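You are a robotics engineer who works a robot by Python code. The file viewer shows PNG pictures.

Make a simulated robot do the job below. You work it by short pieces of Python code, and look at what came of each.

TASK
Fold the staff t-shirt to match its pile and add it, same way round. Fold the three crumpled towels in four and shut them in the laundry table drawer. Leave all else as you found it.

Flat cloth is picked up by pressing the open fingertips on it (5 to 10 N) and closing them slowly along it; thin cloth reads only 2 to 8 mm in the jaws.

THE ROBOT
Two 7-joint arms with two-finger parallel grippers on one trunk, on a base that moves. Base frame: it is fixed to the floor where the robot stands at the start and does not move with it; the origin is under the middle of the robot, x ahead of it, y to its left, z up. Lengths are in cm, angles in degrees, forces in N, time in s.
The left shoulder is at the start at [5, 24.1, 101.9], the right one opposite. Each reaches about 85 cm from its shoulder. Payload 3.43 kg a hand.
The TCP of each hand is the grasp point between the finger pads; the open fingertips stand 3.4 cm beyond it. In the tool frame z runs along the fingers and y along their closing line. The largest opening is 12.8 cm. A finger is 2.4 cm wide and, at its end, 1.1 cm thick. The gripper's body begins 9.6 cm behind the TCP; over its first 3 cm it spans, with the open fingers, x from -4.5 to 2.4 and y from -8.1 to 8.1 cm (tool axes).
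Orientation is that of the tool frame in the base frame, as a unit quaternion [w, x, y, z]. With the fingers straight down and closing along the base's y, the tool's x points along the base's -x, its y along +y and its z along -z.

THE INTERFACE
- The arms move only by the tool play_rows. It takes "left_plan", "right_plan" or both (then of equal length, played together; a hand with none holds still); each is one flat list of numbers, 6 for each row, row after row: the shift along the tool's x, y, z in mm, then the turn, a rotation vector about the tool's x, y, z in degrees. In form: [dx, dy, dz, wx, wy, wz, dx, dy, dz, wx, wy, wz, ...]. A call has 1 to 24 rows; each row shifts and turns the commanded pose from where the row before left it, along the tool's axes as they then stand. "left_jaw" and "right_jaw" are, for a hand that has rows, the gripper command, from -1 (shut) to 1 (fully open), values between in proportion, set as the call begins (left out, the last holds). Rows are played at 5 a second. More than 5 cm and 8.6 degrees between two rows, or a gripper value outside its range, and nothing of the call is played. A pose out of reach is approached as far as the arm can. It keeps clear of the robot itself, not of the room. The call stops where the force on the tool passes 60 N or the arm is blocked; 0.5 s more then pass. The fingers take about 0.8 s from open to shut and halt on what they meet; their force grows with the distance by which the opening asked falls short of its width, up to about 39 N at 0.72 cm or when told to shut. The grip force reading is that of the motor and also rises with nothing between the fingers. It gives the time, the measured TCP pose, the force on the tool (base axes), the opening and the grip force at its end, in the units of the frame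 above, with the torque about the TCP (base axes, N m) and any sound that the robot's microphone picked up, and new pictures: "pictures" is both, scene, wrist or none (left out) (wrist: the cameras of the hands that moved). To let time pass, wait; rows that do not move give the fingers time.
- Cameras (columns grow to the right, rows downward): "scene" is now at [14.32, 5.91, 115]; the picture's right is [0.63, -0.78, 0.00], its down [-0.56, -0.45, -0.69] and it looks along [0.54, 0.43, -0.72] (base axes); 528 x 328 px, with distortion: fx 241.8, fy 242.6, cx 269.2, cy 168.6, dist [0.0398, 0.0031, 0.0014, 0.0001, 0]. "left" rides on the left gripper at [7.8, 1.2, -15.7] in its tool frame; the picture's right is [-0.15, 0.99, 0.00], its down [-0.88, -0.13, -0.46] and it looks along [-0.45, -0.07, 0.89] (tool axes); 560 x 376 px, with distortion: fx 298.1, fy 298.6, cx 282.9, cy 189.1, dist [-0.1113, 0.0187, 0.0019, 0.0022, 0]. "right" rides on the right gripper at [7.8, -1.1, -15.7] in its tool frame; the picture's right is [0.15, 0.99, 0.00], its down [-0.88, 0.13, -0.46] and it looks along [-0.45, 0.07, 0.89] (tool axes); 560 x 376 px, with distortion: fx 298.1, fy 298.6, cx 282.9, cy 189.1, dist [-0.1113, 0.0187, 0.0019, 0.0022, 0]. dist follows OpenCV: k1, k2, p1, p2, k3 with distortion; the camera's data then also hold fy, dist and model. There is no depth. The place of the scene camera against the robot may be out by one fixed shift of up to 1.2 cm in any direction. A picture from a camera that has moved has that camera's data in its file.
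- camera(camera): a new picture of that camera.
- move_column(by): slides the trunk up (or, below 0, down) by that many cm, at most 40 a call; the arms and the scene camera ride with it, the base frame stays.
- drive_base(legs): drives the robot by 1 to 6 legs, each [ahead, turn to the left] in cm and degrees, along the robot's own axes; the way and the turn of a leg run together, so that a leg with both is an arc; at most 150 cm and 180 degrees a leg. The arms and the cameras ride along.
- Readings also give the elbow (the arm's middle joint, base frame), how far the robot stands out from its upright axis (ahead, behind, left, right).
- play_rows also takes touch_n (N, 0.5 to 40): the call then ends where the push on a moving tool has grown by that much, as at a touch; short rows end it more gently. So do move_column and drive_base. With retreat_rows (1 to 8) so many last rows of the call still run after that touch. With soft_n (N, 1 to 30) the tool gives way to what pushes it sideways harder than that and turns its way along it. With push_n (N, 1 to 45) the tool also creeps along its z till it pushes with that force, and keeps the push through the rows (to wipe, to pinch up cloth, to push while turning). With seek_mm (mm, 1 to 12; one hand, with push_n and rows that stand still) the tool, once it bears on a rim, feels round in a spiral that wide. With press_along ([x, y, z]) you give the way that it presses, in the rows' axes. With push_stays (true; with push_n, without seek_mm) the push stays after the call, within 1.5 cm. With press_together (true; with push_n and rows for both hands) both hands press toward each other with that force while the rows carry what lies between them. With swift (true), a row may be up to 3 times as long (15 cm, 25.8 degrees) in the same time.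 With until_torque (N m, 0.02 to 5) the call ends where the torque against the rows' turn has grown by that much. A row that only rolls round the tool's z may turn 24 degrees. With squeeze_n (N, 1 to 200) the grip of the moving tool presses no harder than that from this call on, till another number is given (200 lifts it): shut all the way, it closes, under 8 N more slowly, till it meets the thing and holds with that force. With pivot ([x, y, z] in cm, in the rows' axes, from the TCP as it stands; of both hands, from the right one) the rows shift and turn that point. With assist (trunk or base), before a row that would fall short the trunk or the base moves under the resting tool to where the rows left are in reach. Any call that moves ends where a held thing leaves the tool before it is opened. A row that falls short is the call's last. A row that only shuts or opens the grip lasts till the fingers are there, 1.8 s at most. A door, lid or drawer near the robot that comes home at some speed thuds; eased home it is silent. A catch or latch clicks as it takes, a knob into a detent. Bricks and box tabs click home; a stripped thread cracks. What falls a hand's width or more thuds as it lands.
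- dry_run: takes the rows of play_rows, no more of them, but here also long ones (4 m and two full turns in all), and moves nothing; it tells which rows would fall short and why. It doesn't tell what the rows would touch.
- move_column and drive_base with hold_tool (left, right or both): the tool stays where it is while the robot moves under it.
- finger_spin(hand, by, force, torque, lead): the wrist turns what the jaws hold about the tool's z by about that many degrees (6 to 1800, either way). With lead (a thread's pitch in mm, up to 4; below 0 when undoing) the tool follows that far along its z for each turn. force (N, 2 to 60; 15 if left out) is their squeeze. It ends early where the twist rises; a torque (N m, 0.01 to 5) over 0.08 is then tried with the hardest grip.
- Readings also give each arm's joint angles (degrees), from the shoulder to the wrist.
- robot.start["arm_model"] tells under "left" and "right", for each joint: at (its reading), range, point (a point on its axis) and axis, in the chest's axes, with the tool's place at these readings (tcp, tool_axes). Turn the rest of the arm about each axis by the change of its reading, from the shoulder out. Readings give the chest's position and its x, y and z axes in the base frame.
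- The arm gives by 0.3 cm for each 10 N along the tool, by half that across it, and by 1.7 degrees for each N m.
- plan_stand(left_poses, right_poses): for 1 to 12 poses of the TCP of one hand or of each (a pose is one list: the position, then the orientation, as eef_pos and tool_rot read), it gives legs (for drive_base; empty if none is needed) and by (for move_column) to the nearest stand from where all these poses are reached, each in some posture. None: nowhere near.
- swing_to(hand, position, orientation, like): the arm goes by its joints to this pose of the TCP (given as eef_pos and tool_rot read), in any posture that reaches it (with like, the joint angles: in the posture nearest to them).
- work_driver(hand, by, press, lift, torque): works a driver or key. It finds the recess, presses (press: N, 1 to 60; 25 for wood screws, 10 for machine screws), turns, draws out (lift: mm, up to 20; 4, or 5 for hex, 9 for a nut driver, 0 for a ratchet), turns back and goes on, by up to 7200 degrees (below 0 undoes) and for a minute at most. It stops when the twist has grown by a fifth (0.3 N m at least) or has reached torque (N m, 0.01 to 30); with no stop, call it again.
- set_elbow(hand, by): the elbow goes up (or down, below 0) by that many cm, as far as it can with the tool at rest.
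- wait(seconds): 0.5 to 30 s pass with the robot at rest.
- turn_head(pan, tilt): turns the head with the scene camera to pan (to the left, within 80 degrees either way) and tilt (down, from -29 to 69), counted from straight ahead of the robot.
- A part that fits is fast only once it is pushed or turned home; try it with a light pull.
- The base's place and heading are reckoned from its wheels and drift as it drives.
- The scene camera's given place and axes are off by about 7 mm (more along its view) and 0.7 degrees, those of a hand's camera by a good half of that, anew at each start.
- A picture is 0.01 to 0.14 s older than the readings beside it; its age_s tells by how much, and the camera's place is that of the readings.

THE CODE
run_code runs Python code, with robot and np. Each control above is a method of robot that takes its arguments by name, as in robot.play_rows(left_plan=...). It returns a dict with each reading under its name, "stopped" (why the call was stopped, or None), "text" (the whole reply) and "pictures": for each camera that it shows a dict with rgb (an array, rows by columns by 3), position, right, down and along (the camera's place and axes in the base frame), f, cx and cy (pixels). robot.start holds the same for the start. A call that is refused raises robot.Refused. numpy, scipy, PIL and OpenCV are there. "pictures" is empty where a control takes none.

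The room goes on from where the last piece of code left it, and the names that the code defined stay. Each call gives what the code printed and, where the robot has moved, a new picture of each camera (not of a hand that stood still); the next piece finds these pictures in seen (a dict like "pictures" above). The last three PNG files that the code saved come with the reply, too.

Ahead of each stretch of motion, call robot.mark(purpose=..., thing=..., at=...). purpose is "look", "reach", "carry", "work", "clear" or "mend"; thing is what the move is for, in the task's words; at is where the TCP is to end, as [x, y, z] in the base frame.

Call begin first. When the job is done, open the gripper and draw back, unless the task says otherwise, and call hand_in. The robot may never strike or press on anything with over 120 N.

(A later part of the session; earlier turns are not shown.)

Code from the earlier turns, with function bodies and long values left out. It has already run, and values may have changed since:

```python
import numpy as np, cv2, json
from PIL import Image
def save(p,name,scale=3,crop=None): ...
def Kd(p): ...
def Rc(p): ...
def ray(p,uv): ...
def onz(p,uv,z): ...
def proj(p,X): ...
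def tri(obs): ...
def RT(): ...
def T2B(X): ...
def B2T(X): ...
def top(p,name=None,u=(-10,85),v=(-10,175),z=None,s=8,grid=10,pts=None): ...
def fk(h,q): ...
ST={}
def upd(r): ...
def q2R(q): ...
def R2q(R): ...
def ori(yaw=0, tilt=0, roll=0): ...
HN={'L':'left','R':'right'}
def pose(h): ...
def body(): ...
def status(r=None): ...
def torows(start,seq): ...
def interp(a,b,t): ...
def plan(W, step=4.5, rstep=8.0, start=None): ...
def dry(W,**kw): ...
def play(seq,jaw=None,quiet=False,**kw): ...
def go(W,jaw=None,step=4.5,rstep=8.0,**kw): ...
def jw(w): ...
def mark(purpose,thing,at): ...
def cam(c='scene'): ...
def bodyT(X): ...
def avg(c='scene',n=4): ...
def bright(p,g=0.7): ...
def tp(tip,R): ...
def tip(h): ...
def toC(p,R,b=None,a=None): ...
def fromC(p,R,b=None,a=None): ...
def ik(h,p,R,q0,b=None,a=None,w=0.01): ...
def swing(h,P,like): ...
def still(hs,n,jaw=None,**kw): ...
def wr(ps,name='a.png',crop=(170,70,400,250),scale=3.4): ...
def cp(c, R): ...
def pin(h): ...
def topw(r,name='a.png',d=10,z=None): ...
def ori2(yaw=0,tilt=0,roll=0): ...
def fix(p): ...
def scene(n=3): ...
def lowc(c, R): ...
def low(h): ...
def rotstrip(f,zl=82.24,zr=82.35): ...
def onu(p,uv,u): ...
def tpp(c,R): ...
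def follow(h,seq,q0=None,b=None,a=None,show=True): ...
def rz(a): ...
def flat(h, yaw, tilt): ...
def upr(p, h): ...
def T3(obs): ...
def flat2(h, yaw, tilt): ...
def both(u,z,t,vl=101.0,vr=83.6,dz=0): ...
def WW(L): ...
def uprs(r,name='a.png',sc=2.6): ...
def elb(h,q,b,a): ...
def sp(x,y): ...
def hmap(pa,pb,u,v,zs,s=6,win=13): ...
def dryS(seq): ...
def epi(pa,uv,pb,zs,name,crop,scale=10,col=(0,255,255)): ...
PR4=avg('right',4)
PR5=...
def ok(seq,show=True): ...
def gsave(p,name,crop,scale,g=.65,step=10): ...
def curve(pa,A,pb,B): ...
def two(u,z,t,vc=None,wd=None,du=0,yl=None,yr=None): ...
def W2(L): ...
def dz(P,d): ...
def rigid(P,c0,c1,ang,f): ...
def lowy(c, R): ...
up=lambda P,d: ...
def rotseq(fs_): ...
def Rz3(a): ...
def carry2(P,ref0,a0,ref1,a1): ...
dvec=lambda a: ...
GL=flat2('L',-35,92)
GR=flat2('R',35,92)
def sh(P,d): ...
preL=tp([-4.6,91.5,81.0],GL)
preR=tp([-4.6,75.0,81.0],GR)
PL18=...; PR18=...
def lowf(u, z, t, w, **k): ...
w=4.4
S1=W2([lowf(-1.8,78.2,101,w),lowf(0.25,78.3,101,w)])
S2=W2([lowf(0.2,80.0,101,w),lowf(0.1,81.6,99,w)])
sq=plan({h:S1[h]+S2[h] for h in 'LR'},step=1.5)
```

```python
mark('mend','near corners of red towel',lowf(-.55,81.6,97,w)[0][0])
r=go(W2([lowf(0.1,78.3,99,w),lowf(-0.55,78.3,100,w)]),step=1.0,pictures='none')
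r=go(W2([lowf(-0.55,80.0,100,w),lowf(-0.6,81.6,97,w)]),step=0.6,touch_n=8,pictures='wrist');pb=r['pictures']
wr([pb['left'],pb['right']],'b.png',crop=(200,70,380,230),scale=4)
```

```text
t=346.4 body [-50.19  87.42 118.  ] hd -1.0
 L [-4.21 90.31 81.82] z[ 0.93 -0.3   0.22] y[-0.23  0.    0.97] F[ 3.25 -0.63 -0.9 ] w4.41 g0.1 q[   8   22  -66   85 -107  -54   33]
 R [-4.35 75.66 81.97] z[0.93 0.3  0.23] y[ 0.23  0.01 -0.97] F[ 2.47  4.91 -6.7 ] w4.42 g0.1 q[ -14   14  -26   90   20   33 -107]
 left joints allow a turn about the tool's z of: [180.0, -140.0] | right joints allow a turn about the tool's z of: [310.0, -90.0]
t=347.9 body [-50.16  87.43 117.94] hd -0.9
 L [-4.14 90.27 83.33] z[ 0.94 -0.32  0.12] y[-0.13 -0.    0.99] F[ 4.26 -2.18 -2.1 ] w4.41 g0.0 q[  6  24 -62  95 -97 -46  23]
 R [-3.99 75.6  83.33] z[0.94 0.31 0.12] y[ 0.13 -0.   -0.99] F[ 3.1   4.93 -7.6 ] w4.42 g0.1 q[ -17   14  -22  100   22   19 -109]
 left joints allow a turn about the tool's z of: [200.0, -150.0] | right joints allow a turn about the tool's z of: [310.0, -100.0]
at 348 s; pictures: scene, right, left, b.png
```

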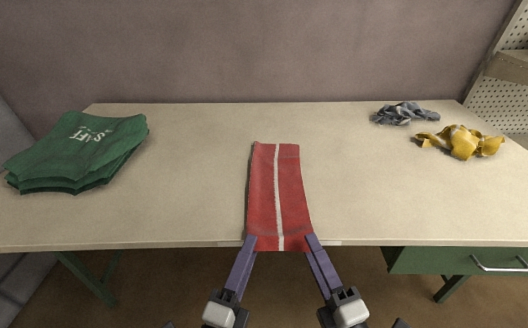

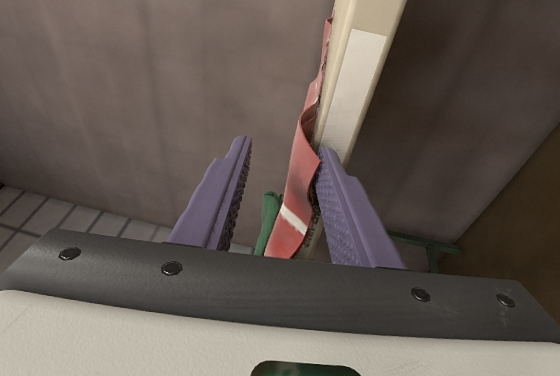

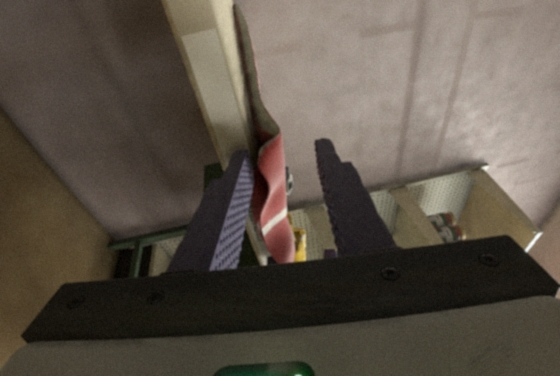

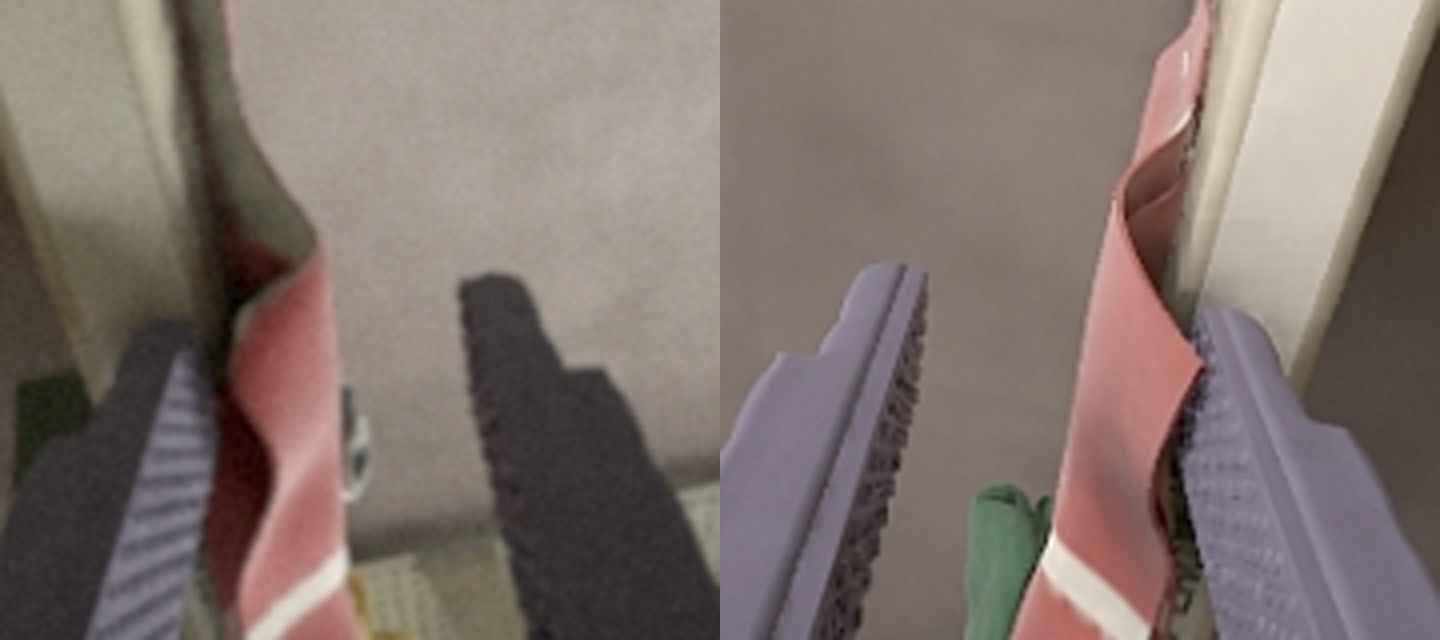

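```python
r=go(W2([lowf(-1.0,82.7,93,w),lowf(-0.8,83.6,88,w),lowf(1.1,83.55,87,w)]),step=0.8,touch_n=8,pictures='wrist');pb=r['pictures']
wr([pb['left'],pb['right']],'b.png',crop=(200,70,380,230),scale=4)
PS19=scene(2);gsave(PS19,'a.png',(220,200,340,280),8)
```

```text
t=350.3 body [-50.16  87.43 117.94] hd -0.9
 L [-2.   90.3  85.91] z[ 0.95 -0.3  -0.05] y[ 0.06 -0.    1.  ] F[ 1.9 -1.7 -1.8] w4.41 g0.1 q[  5  24 -55 107 -68 -40  -3]
 R [-2.05 75.6  85.94] z[ 0.95  0.31 -0.05] y[-0.05 -0.   -1.  ] F[ 1.76  2.82 -6.7 ] w4.42 g0.1 q[ -18    8  -16  111   23   -5 -110]
 left joints allow a turn about the tool's z of: [220.0, -90.0] | right joints allow a turn about the tool's z of: [80.0, -180.0]
at 351 s; pictures: scene, right, left, b.png, a.png
```

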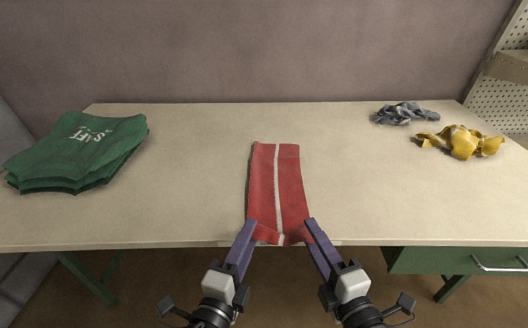

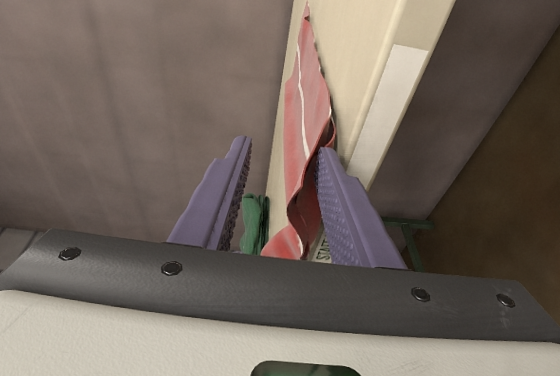

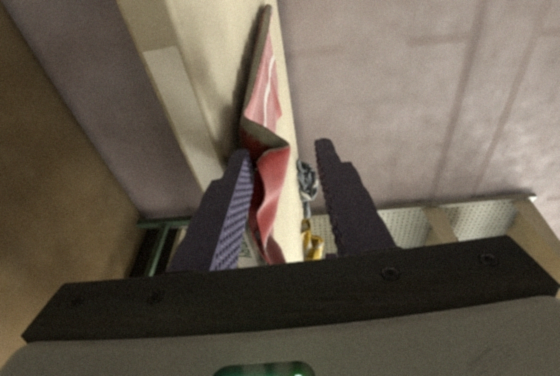

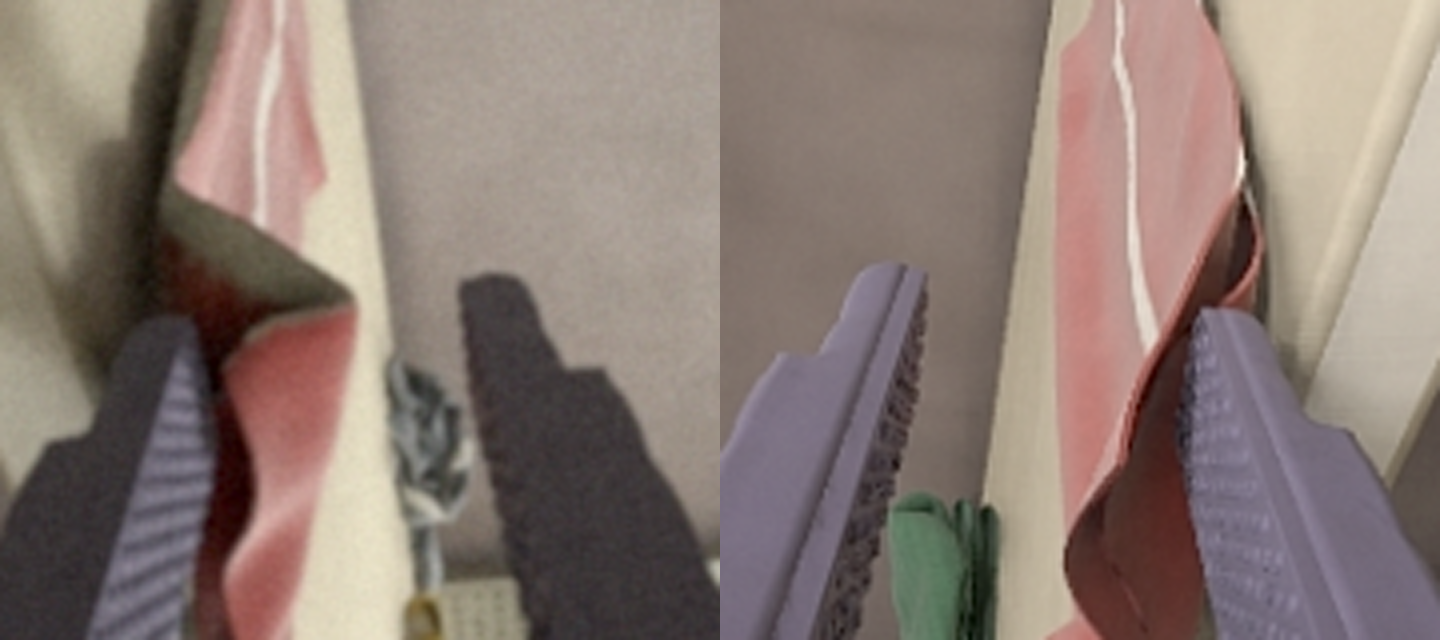

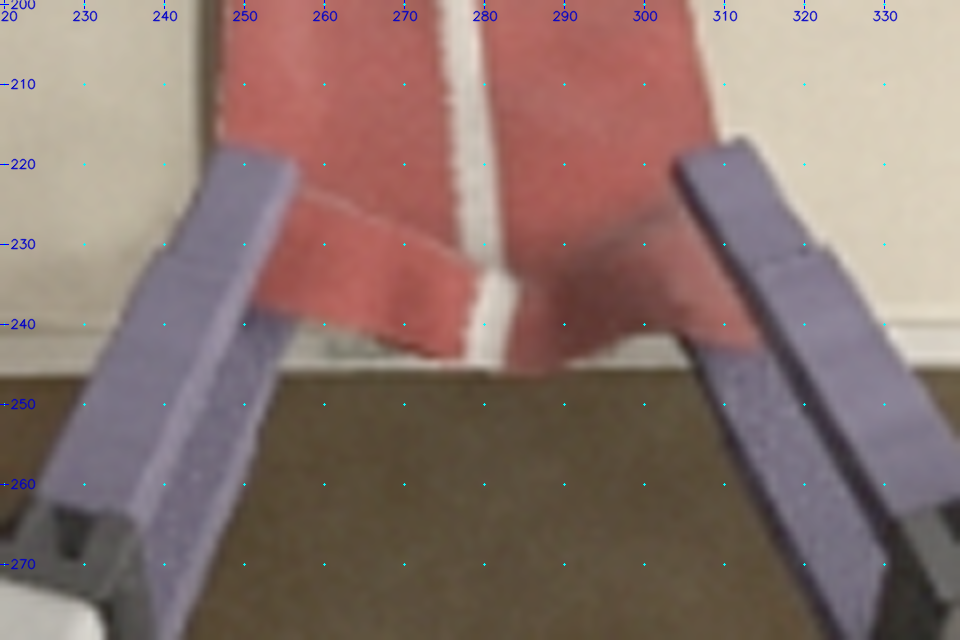

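```python
PR19=avg('right',5);PL19=avg('left',5)
gsave(PR19,'a.png',(260,100,360,265),7,g=.55);gsave(PL19,'b.png',(215,100,315,265),7,g=.5)
```

```text
at 351 s; pictures: a.png, b.png
```

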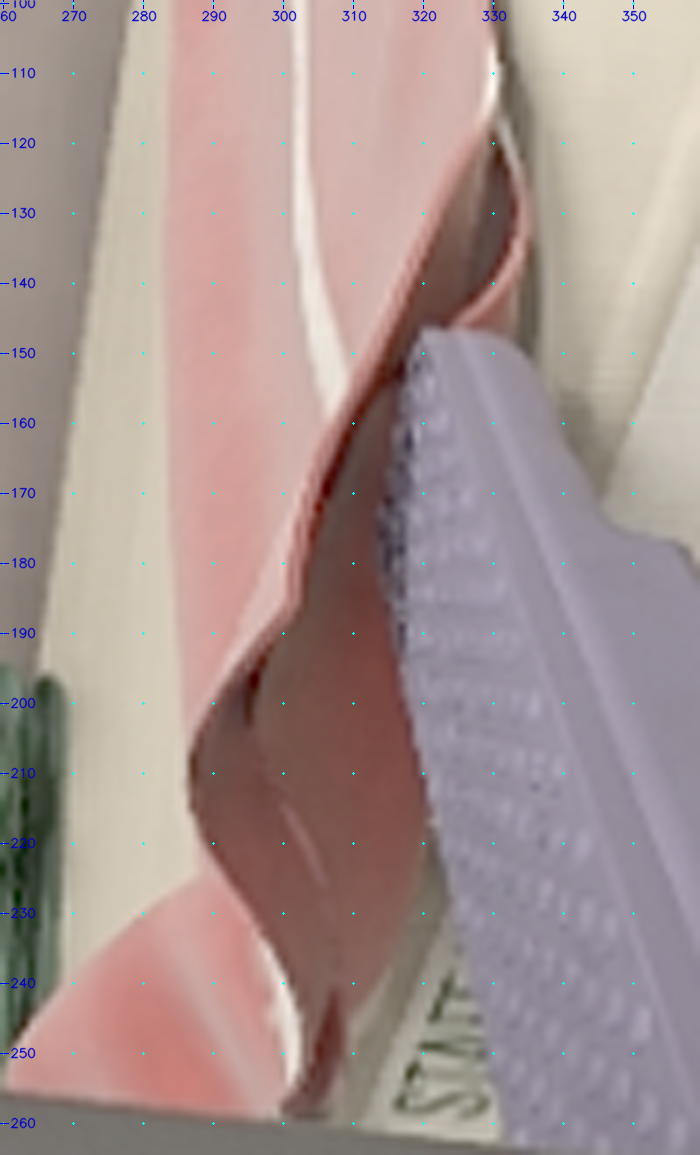

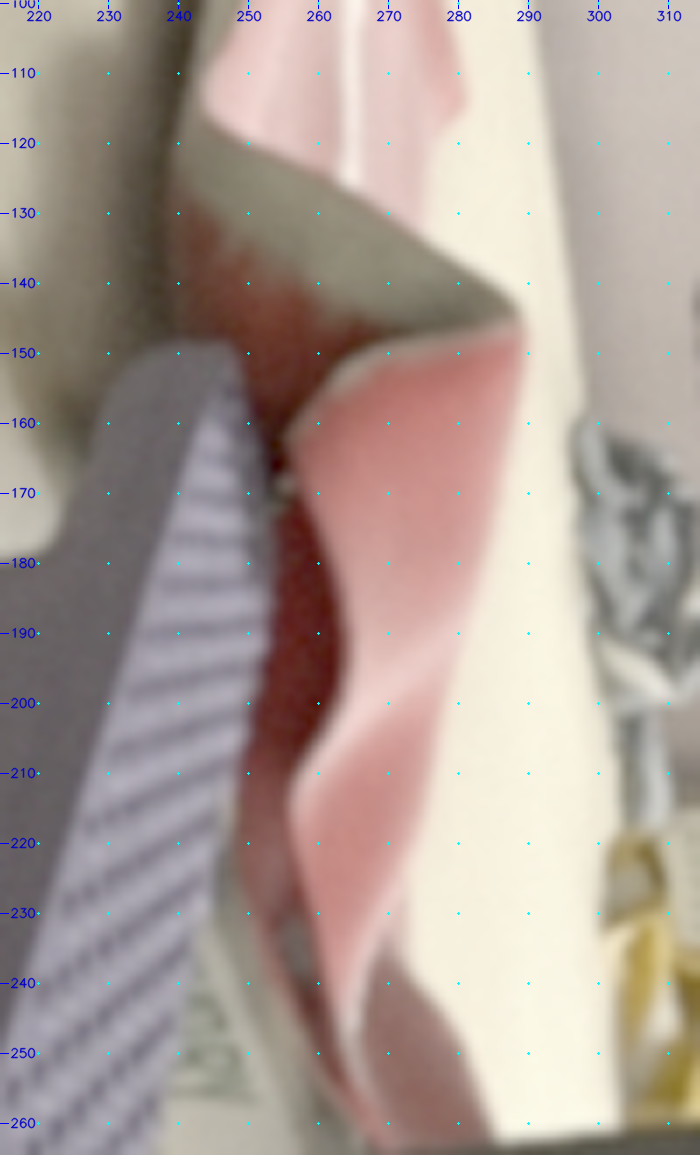

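```python
mark('work','near corners of red towel',pose('L')[0])
pl,pr=pose('L'),pose('R')
r=go({'L':[(pl[0]+[-1.5,.3,0.2],None)]},step=.8,pictures='wrist',quiet=True);pa=r['pictures']['left']
pl=pose('L')
n=11
sq={'L':[(pl[0]+[0,0,-1.7*min(1,max(0,(i-1)/9))],pl[1]) for i in range(1,n+1)],'R':[(pr[0]+[0,0,-1.5*min(1,max(0,(i-1)/9))],pr[1]) for i in range(1,n+1)]}
r=play(sq,jaw={'L':-1,'R':-1},squeeze_n=16,pictures='none')
if max(ST['left_gripper_width'],ST['right_gripper_width'])>0.9 or min(ST['left_grip_force'],ST['right_grip_force'])<8: r=still('LR',2,jaw=-1,pictures='none')
PR20=avg('right',2);PL20=avg('left',2)
wr([pa,PL20,PR20],'b.png',crop=(220,90,350,230),scale=4)
PS19=scene(2);gsave(PS19,'a.png',(220,200,340,280),8)
```

```text
t=356.3 body [-50.16  87.43 117.94] hd -0.9
 L [-3.5  90.59 84.46] z[ 0.95 -0.3  -0.05] y[0.06 0.   1.  ] F[ 2.07 -1.85 -0.5 ] w0.22 g17.0 q[  2  24 -56 106 -73 -40   2]
 R [-2.01 75.57 84.39] z[ 0.95  0.31 -0.05] y[-0.05 -0.   -1.  ] F[ 4.14  4.21 -5.  ] w0.28 g16.7 q[ -18    9  -17  108   23   -2 -109]
 left joints allow a turn about the tool's z of: [220.0, -120.0] | right joints allow a turn about the tool's z of: [110.0, -180.0]
at 356 s; pictures: scene, right, left, b.png, a.png
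```

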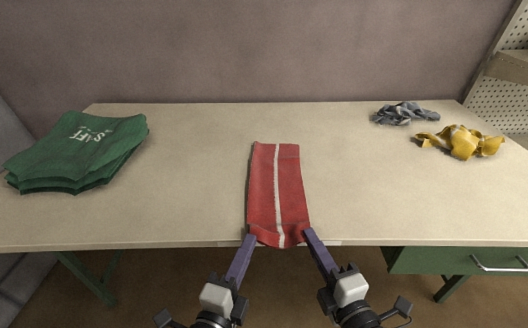

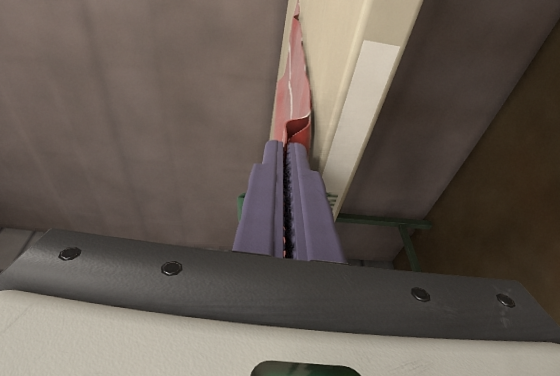

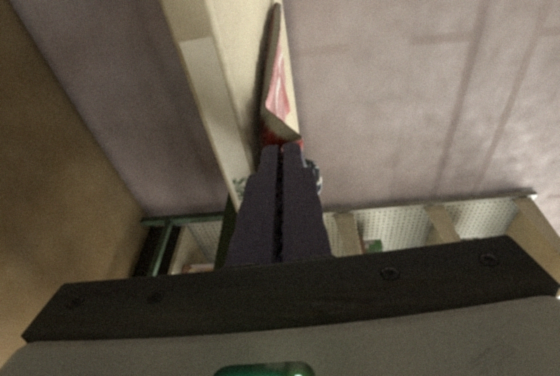

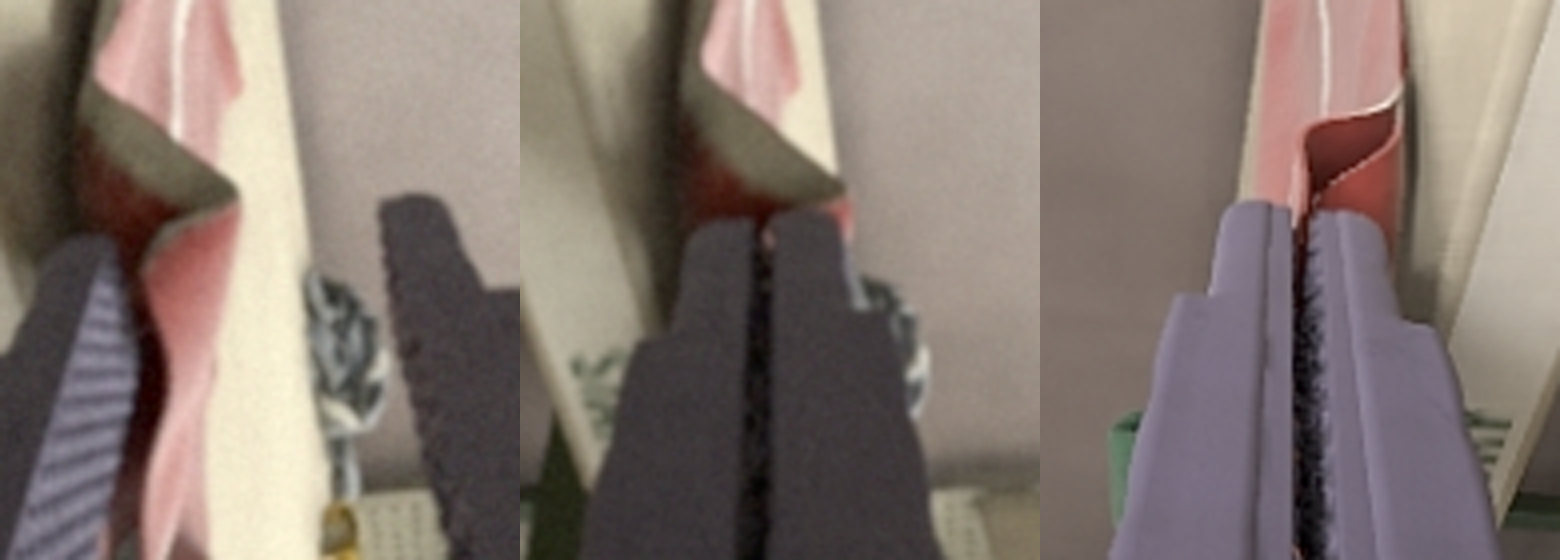

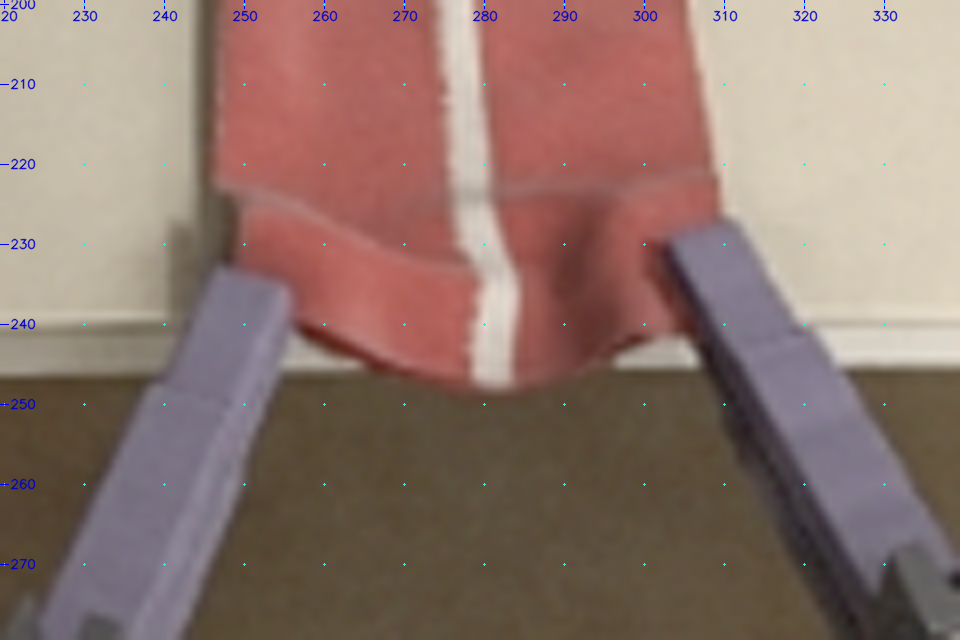

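```python
VC=83.0;WD=13.3;YL_=-22;YR_=22
def tw2(u,z,t,du=0,d=0): return dz(two(u,z,t,du=du),d)
for nm,LL in [('direct',[tw2(-1,92,72,-.5,.5),tw2(-4,101,48,-.3,.7),tw2(-5.5,107,32,-.3,.7),tw2(-1,103,30,0,.7),tw2(8,94,30,.4,.5),tw2(17,84.5,30,.75,0)]),
              ('high',[tw2(0,92,78,-.5,.5),tw2(1,104,62,-.3,.7),tw2(0,111.5,50,-.3,.7),tw2(-1,103,38,0,.7),tw2(8,94,32,.4,.5),tw2(17,84.5,30,.75,0)])]:
    sq=plan(W2(LL),step=4);print(nm);ok(sq)
    for h in 'LR':
        q=np.array(ST[HN[h]+'_joint angles']);s=''
        for i,P in enumerate(sq[h]):
            q,e=ik(h,P[0],P[1],q)
            if i%4==3: s+=' %s%.1f'%(q.round().astype(int),e)
        print(h,s)
```

```text
direct
DRY(18): every row is in reach
L  [ 24  31 -55 138  -6 -73 -32]0.0 [  65   19  -39  128   59 -113  -18]0.0 [ 57  23 -44 111  50 -94 -34]0.0 [ 54  19 -48  86  46 -75 -49]0.0
R  [ -7   1  -9 139  16 -67 -92]0.0 [  54   28  -24  131   63 -113  -31]0.0 [ 47  28 -30 114  53 -96 -47]0.0 [ 45  24 -35  91  47 -79 -61]0.0
high
DRY(21): every row is in reach
L  [ 21  33 -57 132 -20 -61 -29]0.0 [ 48  21 -42 136  23 -97 -37]0.0 [  53   15  -35  128   38 -109  -35]0.0 [ 47  16 -36 109  38 -94 -44]0.0 [ 49  12 -38  78  38 -75 -59]0.0
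R  [-11   4  -9 133  19 -48 -98]0.0 [  25   -3   -7  138   17 -104  -81]0.0 [  41   15  -16  131   40 -113  -53]0.0 [  37   15  -18  112   37 -100  -62]0.0 [ 40  12 -21  84  36 -82 -73]0.0
at 356 s; pictures: scene
```

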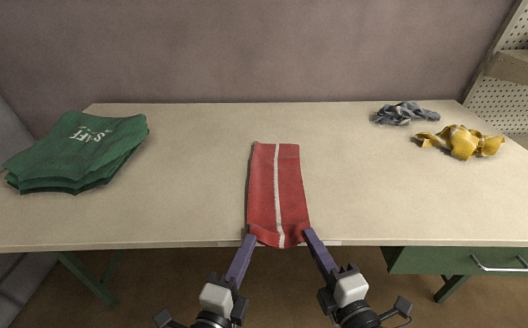

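```python
LL=[tw2(-1,92,72,-.5,.5),tw2(-4,101,48,-.3,.7),tw2(-5.5,107,34,-.3,.7)]
sq=plan(W2(LL),step=2.5)
if ok(sq):
    mark('work','second fold of red towel',tw2(17,84.5,30)[0][0])
    r=play(sq,pictures='none')
    PS21=scene(2);PR21=avg('right',2);PL21=avg('left',2)
    save(bright(PS21,.8),'a.png',2.4)
    kw=dict(u=(-8,35),v=(65,100),s=14,grid=5,z=82.4)
    Image.fromarray(np.hstack([top(bright(p,.8),None,**kw) for p in (PL21,PS21,PR21)])).save('b.png')
```

```text
DRY(12): every row is in reach
t=359.2 body [-50.16  87.43 117.91] hd -0.9
 L [ -7.65  90.86 110.35] z[ 0.52 -0.37 -0.77] y[ 0.83 -0.    0.56] F[ 2.34 -0.89 -2.9 ] w0.22 g16.0 q[  63   17  -38  130   55 -115  -19]
 R [ -6.94  75.12 108.94] z[ 0.52  0.38 -0.77] y[-0.83 -0.   -0.56] F[ 1.96  4.22 -3.2 ] w0.28 g16.5 q[  52   26  -22  133   60 -115  -34]
 left joints allow a turn about the tool's z of: [170.0, -190.0] | right joints allow a turn about the tool's z of: [200.0, -150.0]
at 360 s; pictures: scene, right, left, a.png, b.png
```

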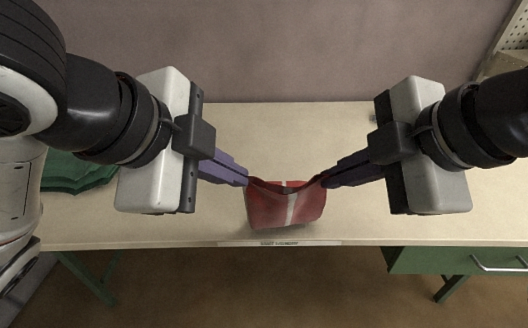

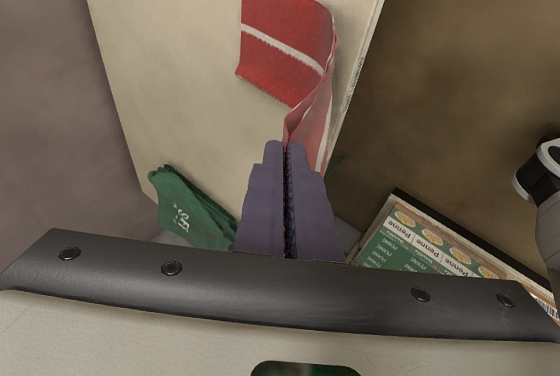

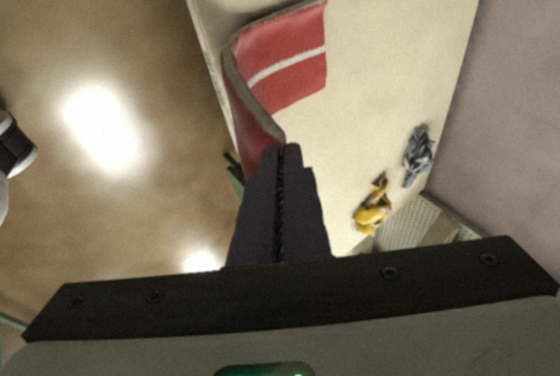

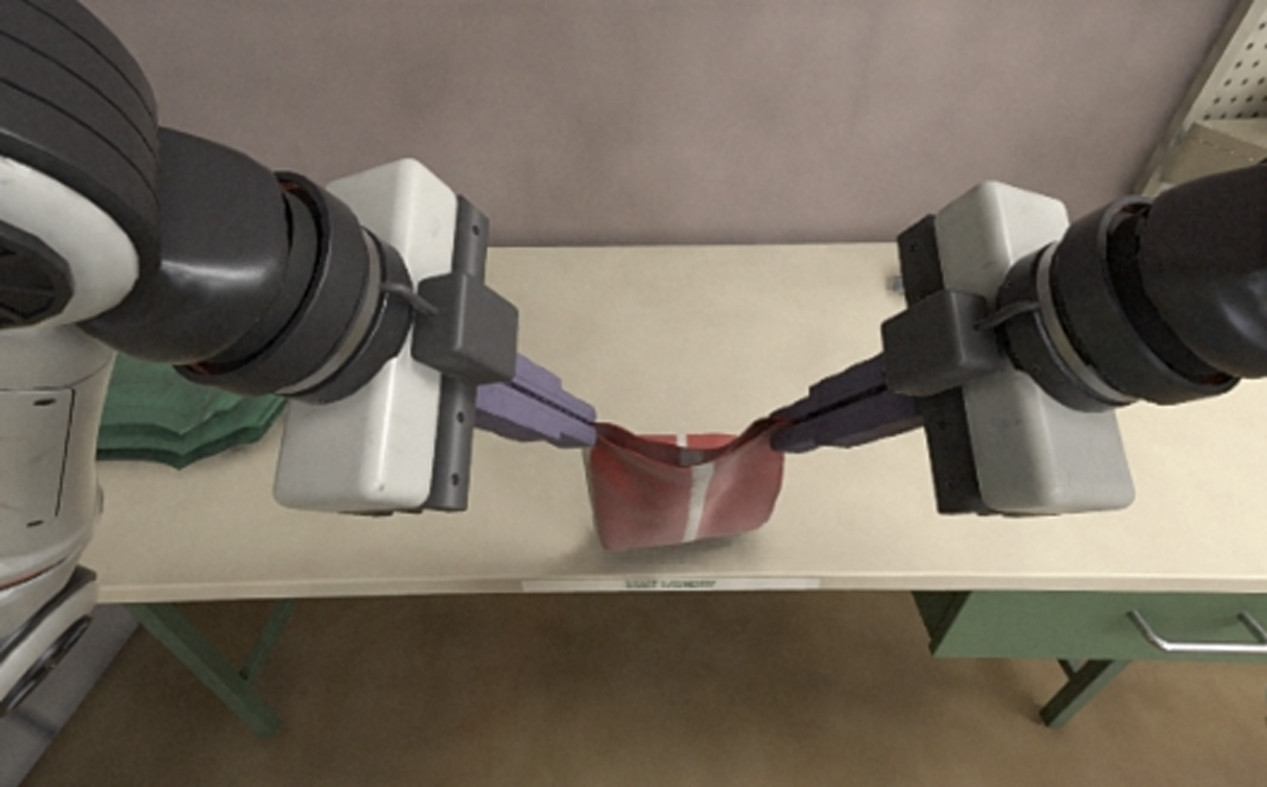

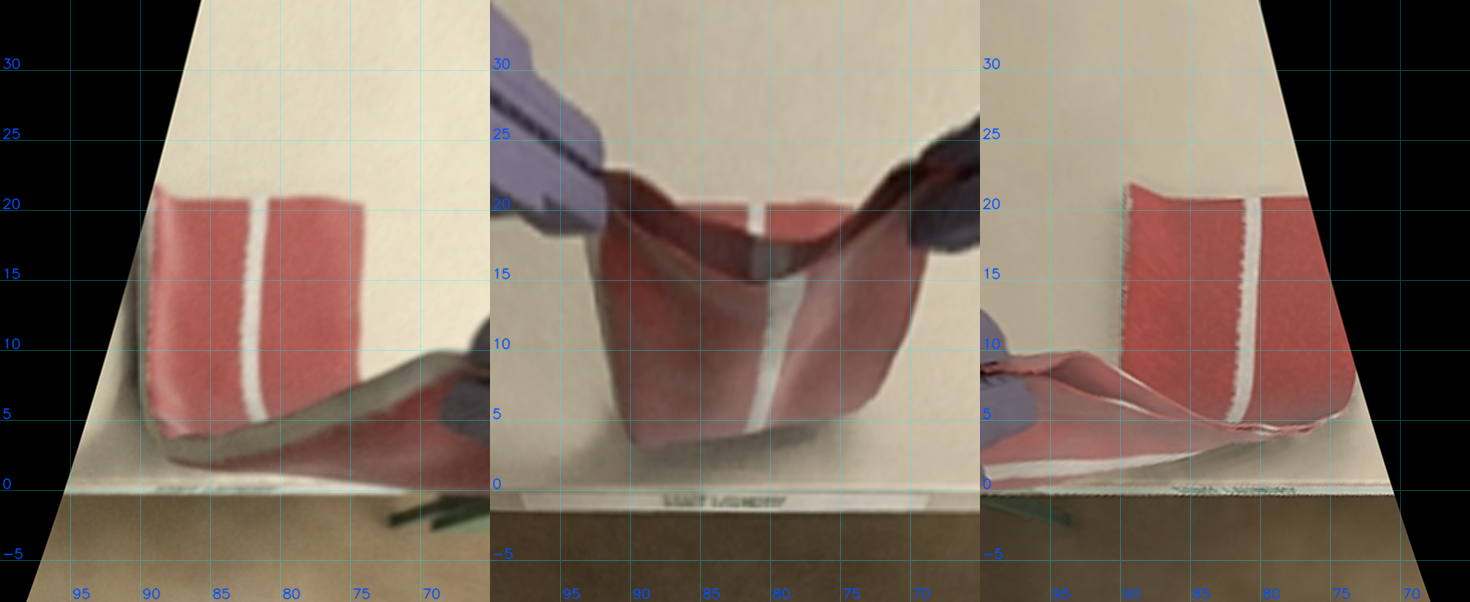

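```python
VC=82.4;WD=13.6
LL=[tw2(-5.5,109.2,40,-.3,.7),tw2(-3.5,104.5,34,-.1,.7),tw2(1,100.5,30,0,.7),tw2(8,94.5,30,.4,.5),tw2(13.5,89,30,.7,.2)]
sq=plan(W2(LL),step=2.5)
if ok(sq):
    r=play(sq,pictures='none')
    PS21=scene(2);PR21=avg('right',2);PL21=avg('left',2)
    save(bright(PS21,.8),'a.png',6,crop=(190,140,370,270))
    kw=dict(u=(-8,30),v=(68,98),s=17,grid=5,z=82.4)
    Image.fromarray(np.hstack([top(bright(p,.8),None,**kw) for p in (PL21,PS21,PR21)])).save('b.png')
```

```text
DRY(15): every row is in reach
t=363.0 body [-50.16  87.43 117.95] hd -0.9
 L [12.65 90.42 91.96] z[ 0.46 -0.38 -0.8 ] y[0.86 0.   0.5 ] F[ 1.17  0.08 -0.2 ] w0.22 g16.8 q[ 59  20 -56  82  51 -69 -47]
 R [11.16 74.32 91.5 ] z[ 0.46  0.37 -0.81] y[-0.87 -0.   -0.5 ] F[ 0.83  2.15 -2.8 ] w0.28 g16.2 q[ 50  29 -43  89  54 -74 -59]
 left joints allow a turn about the tool's z of: [140.0, -230.0] | right joints allow a turn about the tool's z of: [260.0, -120.0]
at 363 s; pictures: scene, right, left, a.png, b.png
```

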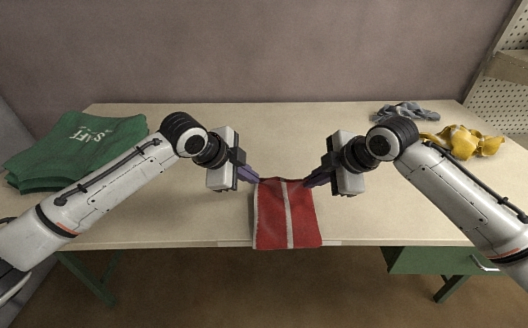

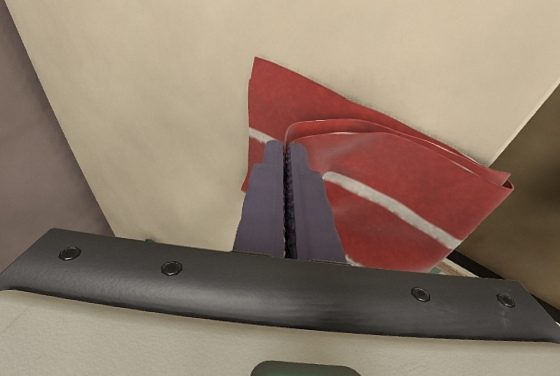

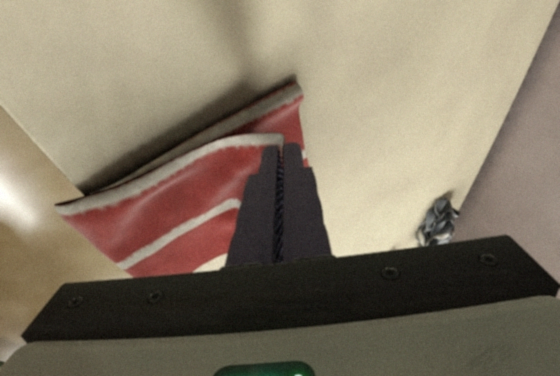

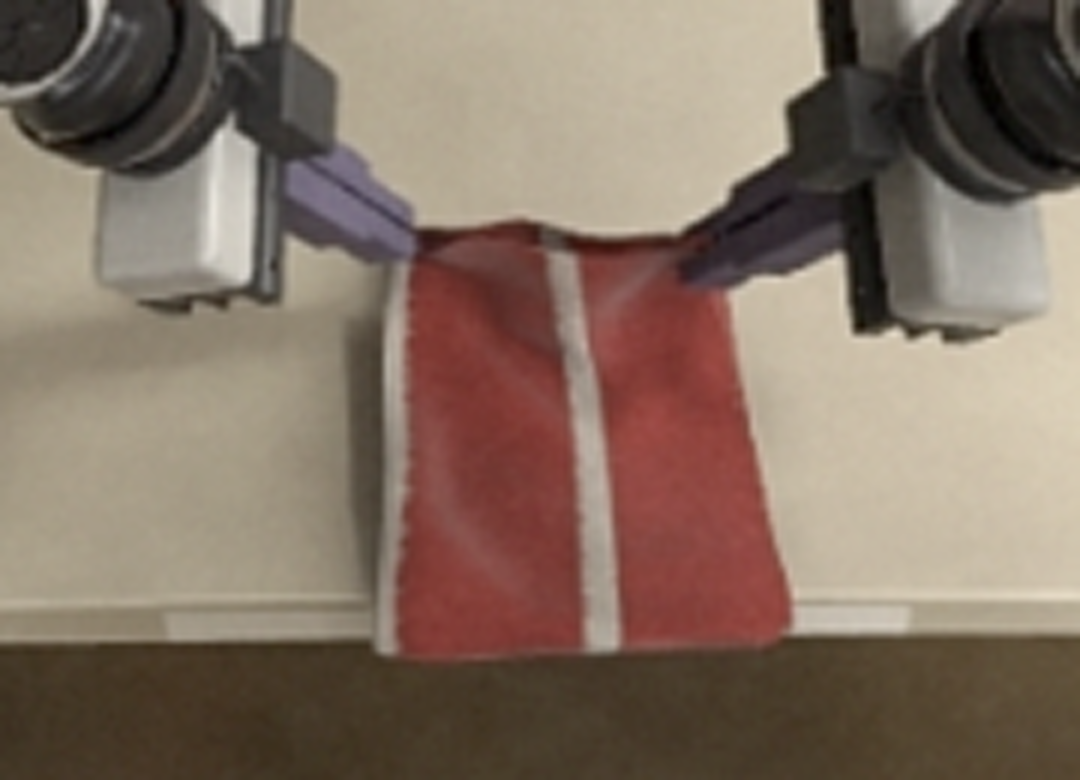

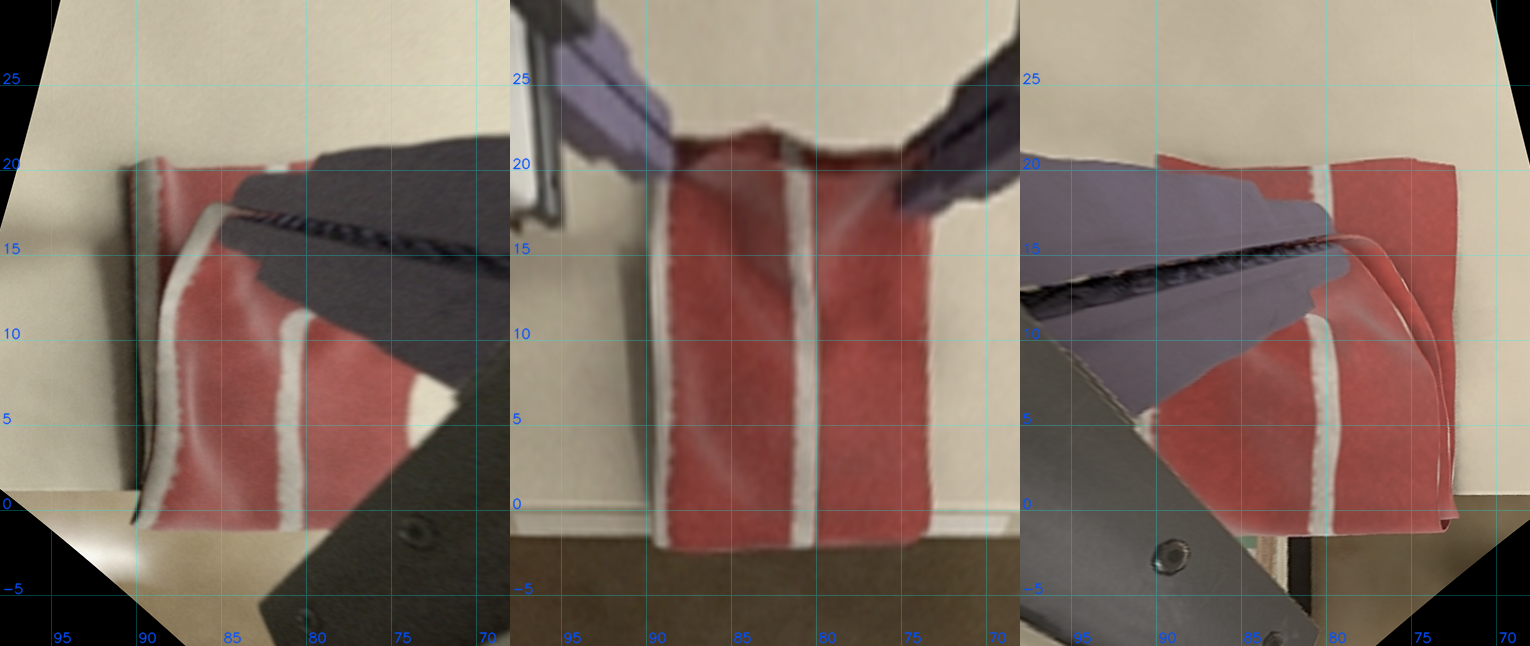

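```python
VC=82.05;WD=13.7
r=go(W2([tw2(15.8,86.5,28,.75,.1),tw2(16.9,84.8,26,.75,0.1)]),step=1.6,pictures='none',quiet=True)
mark('clear','red towel',pose('L')[0]+[0,4,7])
r=still('LR',3,jaw=jw(2.2),squeeze_n=200,pictures='none')
Wc={h:[(pose(h)[0]+[1.0,1.0*s,2.5],None),(pose(h)[0]+[1.5,4*s,6],None)] for h,s in (('L',1),('R',-1))}
r=go(Wc,step=2.3,pictures='none')
PS22=scene(2);PR22=avg('right',2);PL22=avg('left',2)
kw=dict(u=(-8,30),v=(68,98),s=17,grid=5,z=82.6)
Image.fromarray(np.hstack([top(bright(p,.8),None,**kw) for p in (PL22,PS22,PR22)])).save('b.png')
```

```text
t=366.0 body [-50.16  87.43 117.95] hd -0.9
 L [16.26 90.22 87.67] z[ 0.41 -0.37 -0.83] y[0.9  0.   0.44] F[ 1.25 -0.36 -1.7 ] w2.22 g0.1 q[ 61  13 -56  63  55 -65 -56]
 R [14.8  73.92 87.53] z[ 0.4   0.37 -0.84] y[-0.9   0.   -0.43] F[ 0.61  3.88 -1.8 ] w2.18 g0.1 q[ 54  23 -44  71  56 -71 -67]
 left joints allow a turn about the tool's z of: [120.0, -250.0] | right joints allow a turn about the tool's z of: [270.0, -110.0]
t=367.5 body [-50.16  87.43 117.94] hd -0.9
 L [17.86 94.22 93.76] z[ 0.41 -0.37 -0.83] y[0.9  0.   0.44] F[ 1.62 -0.16 -2.1 ] w2.22 g0.1 q[ 66  17 -52  64  59 -71 -60]
 R [16.29 69.88 93.49] z[ 0.4   0.37 -0.84] y[-0.9   0.   -0.43] F[ 0.85  2.56 -2.7 ] w2.18 g0.1 q[ 60  26 -41  69  61 -77 -71]
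 left joints allow a turn about the tool's z of: [110.0, -260.0] | right joints allow a turn about the tool's z of: [280.0, -100.0]
at 367 s; pictures: scene, right, left, b.png
```

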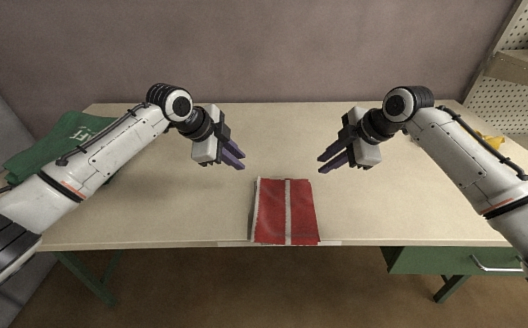

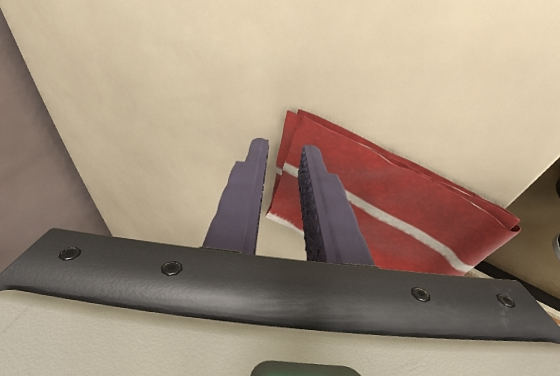

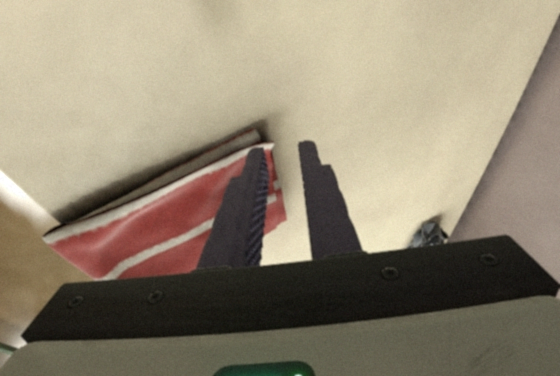

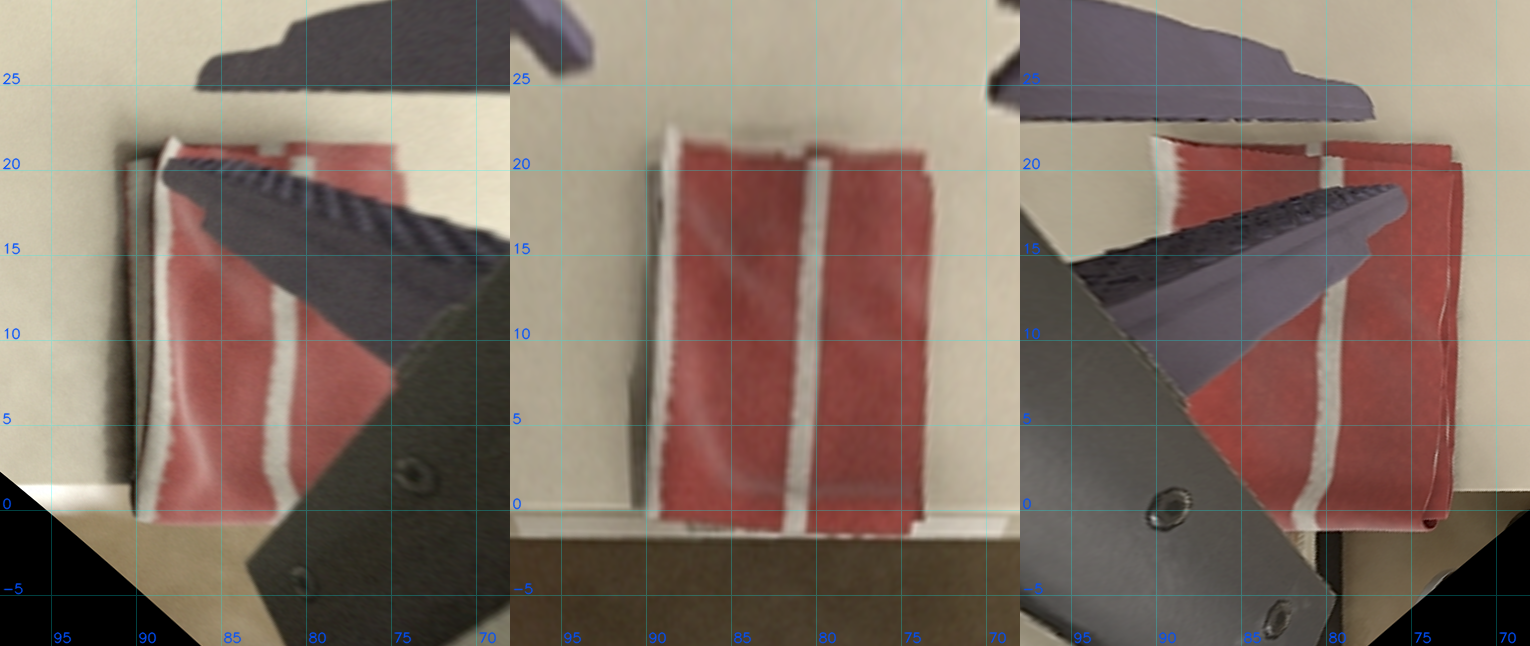

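```python
mark('look','laundry table drawer',pose('R')[0])
r=upd(robot.turn_head(pan=-38,tilt=52))
PD0=scene(4);gsave(PD0,'a.png',(0,0,528,328),2.6,g=.75,step=20)
print(B2T(PD0['position']))
```

```text
[-36.36  80.67 130.18]
at 369 s; pictures: scene, a.png
```

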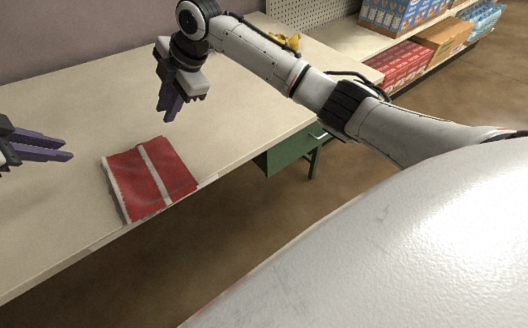

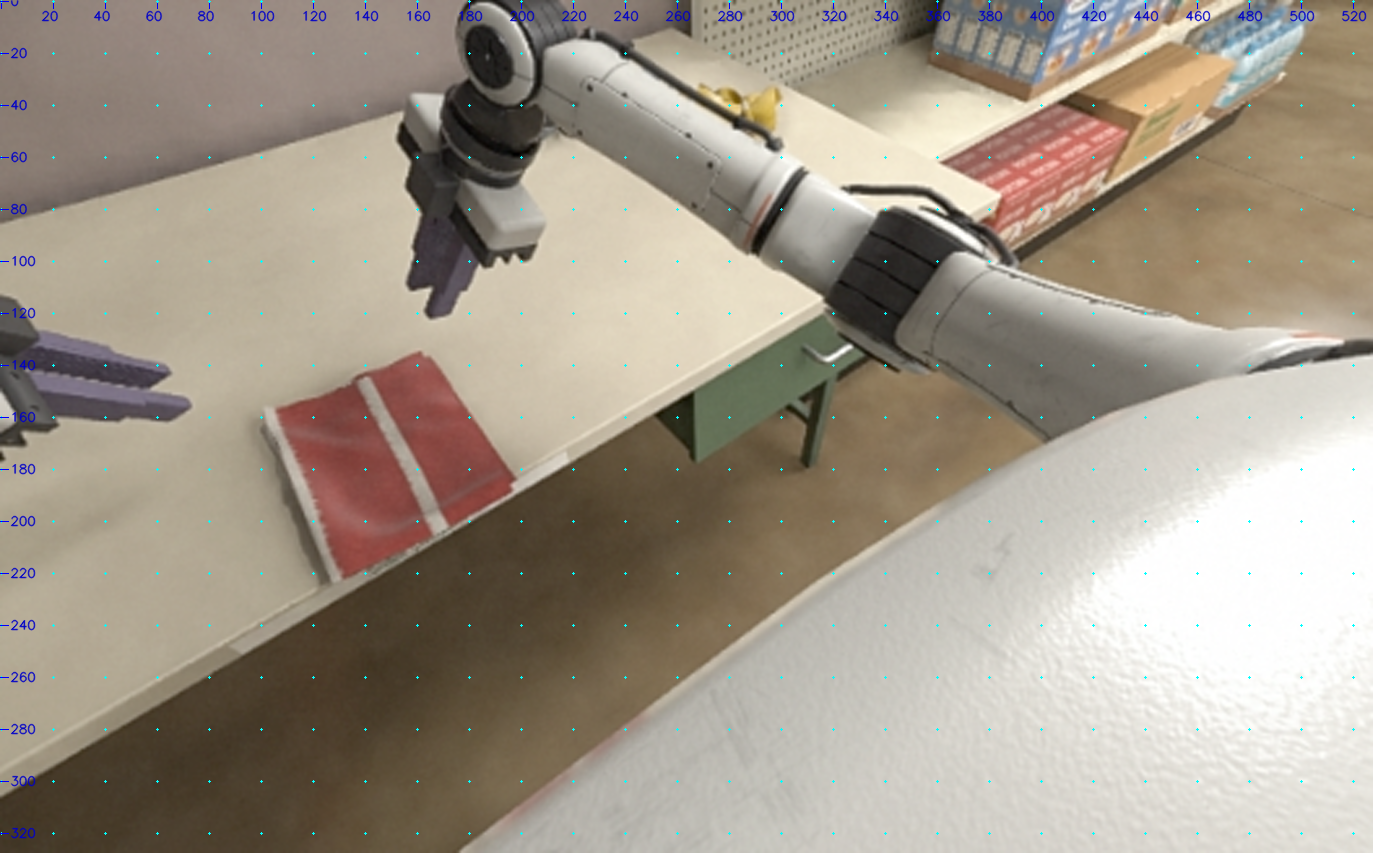

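```python
print(T3([(PR4,(360,83)),(PR5,(371,77))]),T3([(PR4,(368,5)),(PR5,(377,20))]))
gsave(PS22,'a.png',(370,230,528,310),8)
print(B2T(onz(PS22,[(472,256),(484,269),(520,270),(520,257)],74.0)),B2T(onz(PD0,[(309,133),(319,139)],74.0)))
print(onu(PD0,[(266,176),(266,151)],2.0),onu(PS22,[(389,273),(405,247)],2.0))
```

```text
(array([-2.08, 33.02, 73.92]), [0.16, 0.16]) (array([ 0.57, 23.84, 72.26]), [0.9, 0.9])
[[ 0.81 33.63 74.  ]
 [-2.56 33.08 74.  ]
 [-2.63 24.91 74.  ]
 [ 0.74 22.18 74.  ]] [[ 1.34 33.42 74.  ]
 [-2.7  32.86 74.  ]]
[[ 2.   51.26 64.41]
 [ 2.   51.1  76.78]] [[ 2.   50.43 62.5 ]
 [ 2.   50.49 75.97]]
at 369 s; pictures: a.png
```

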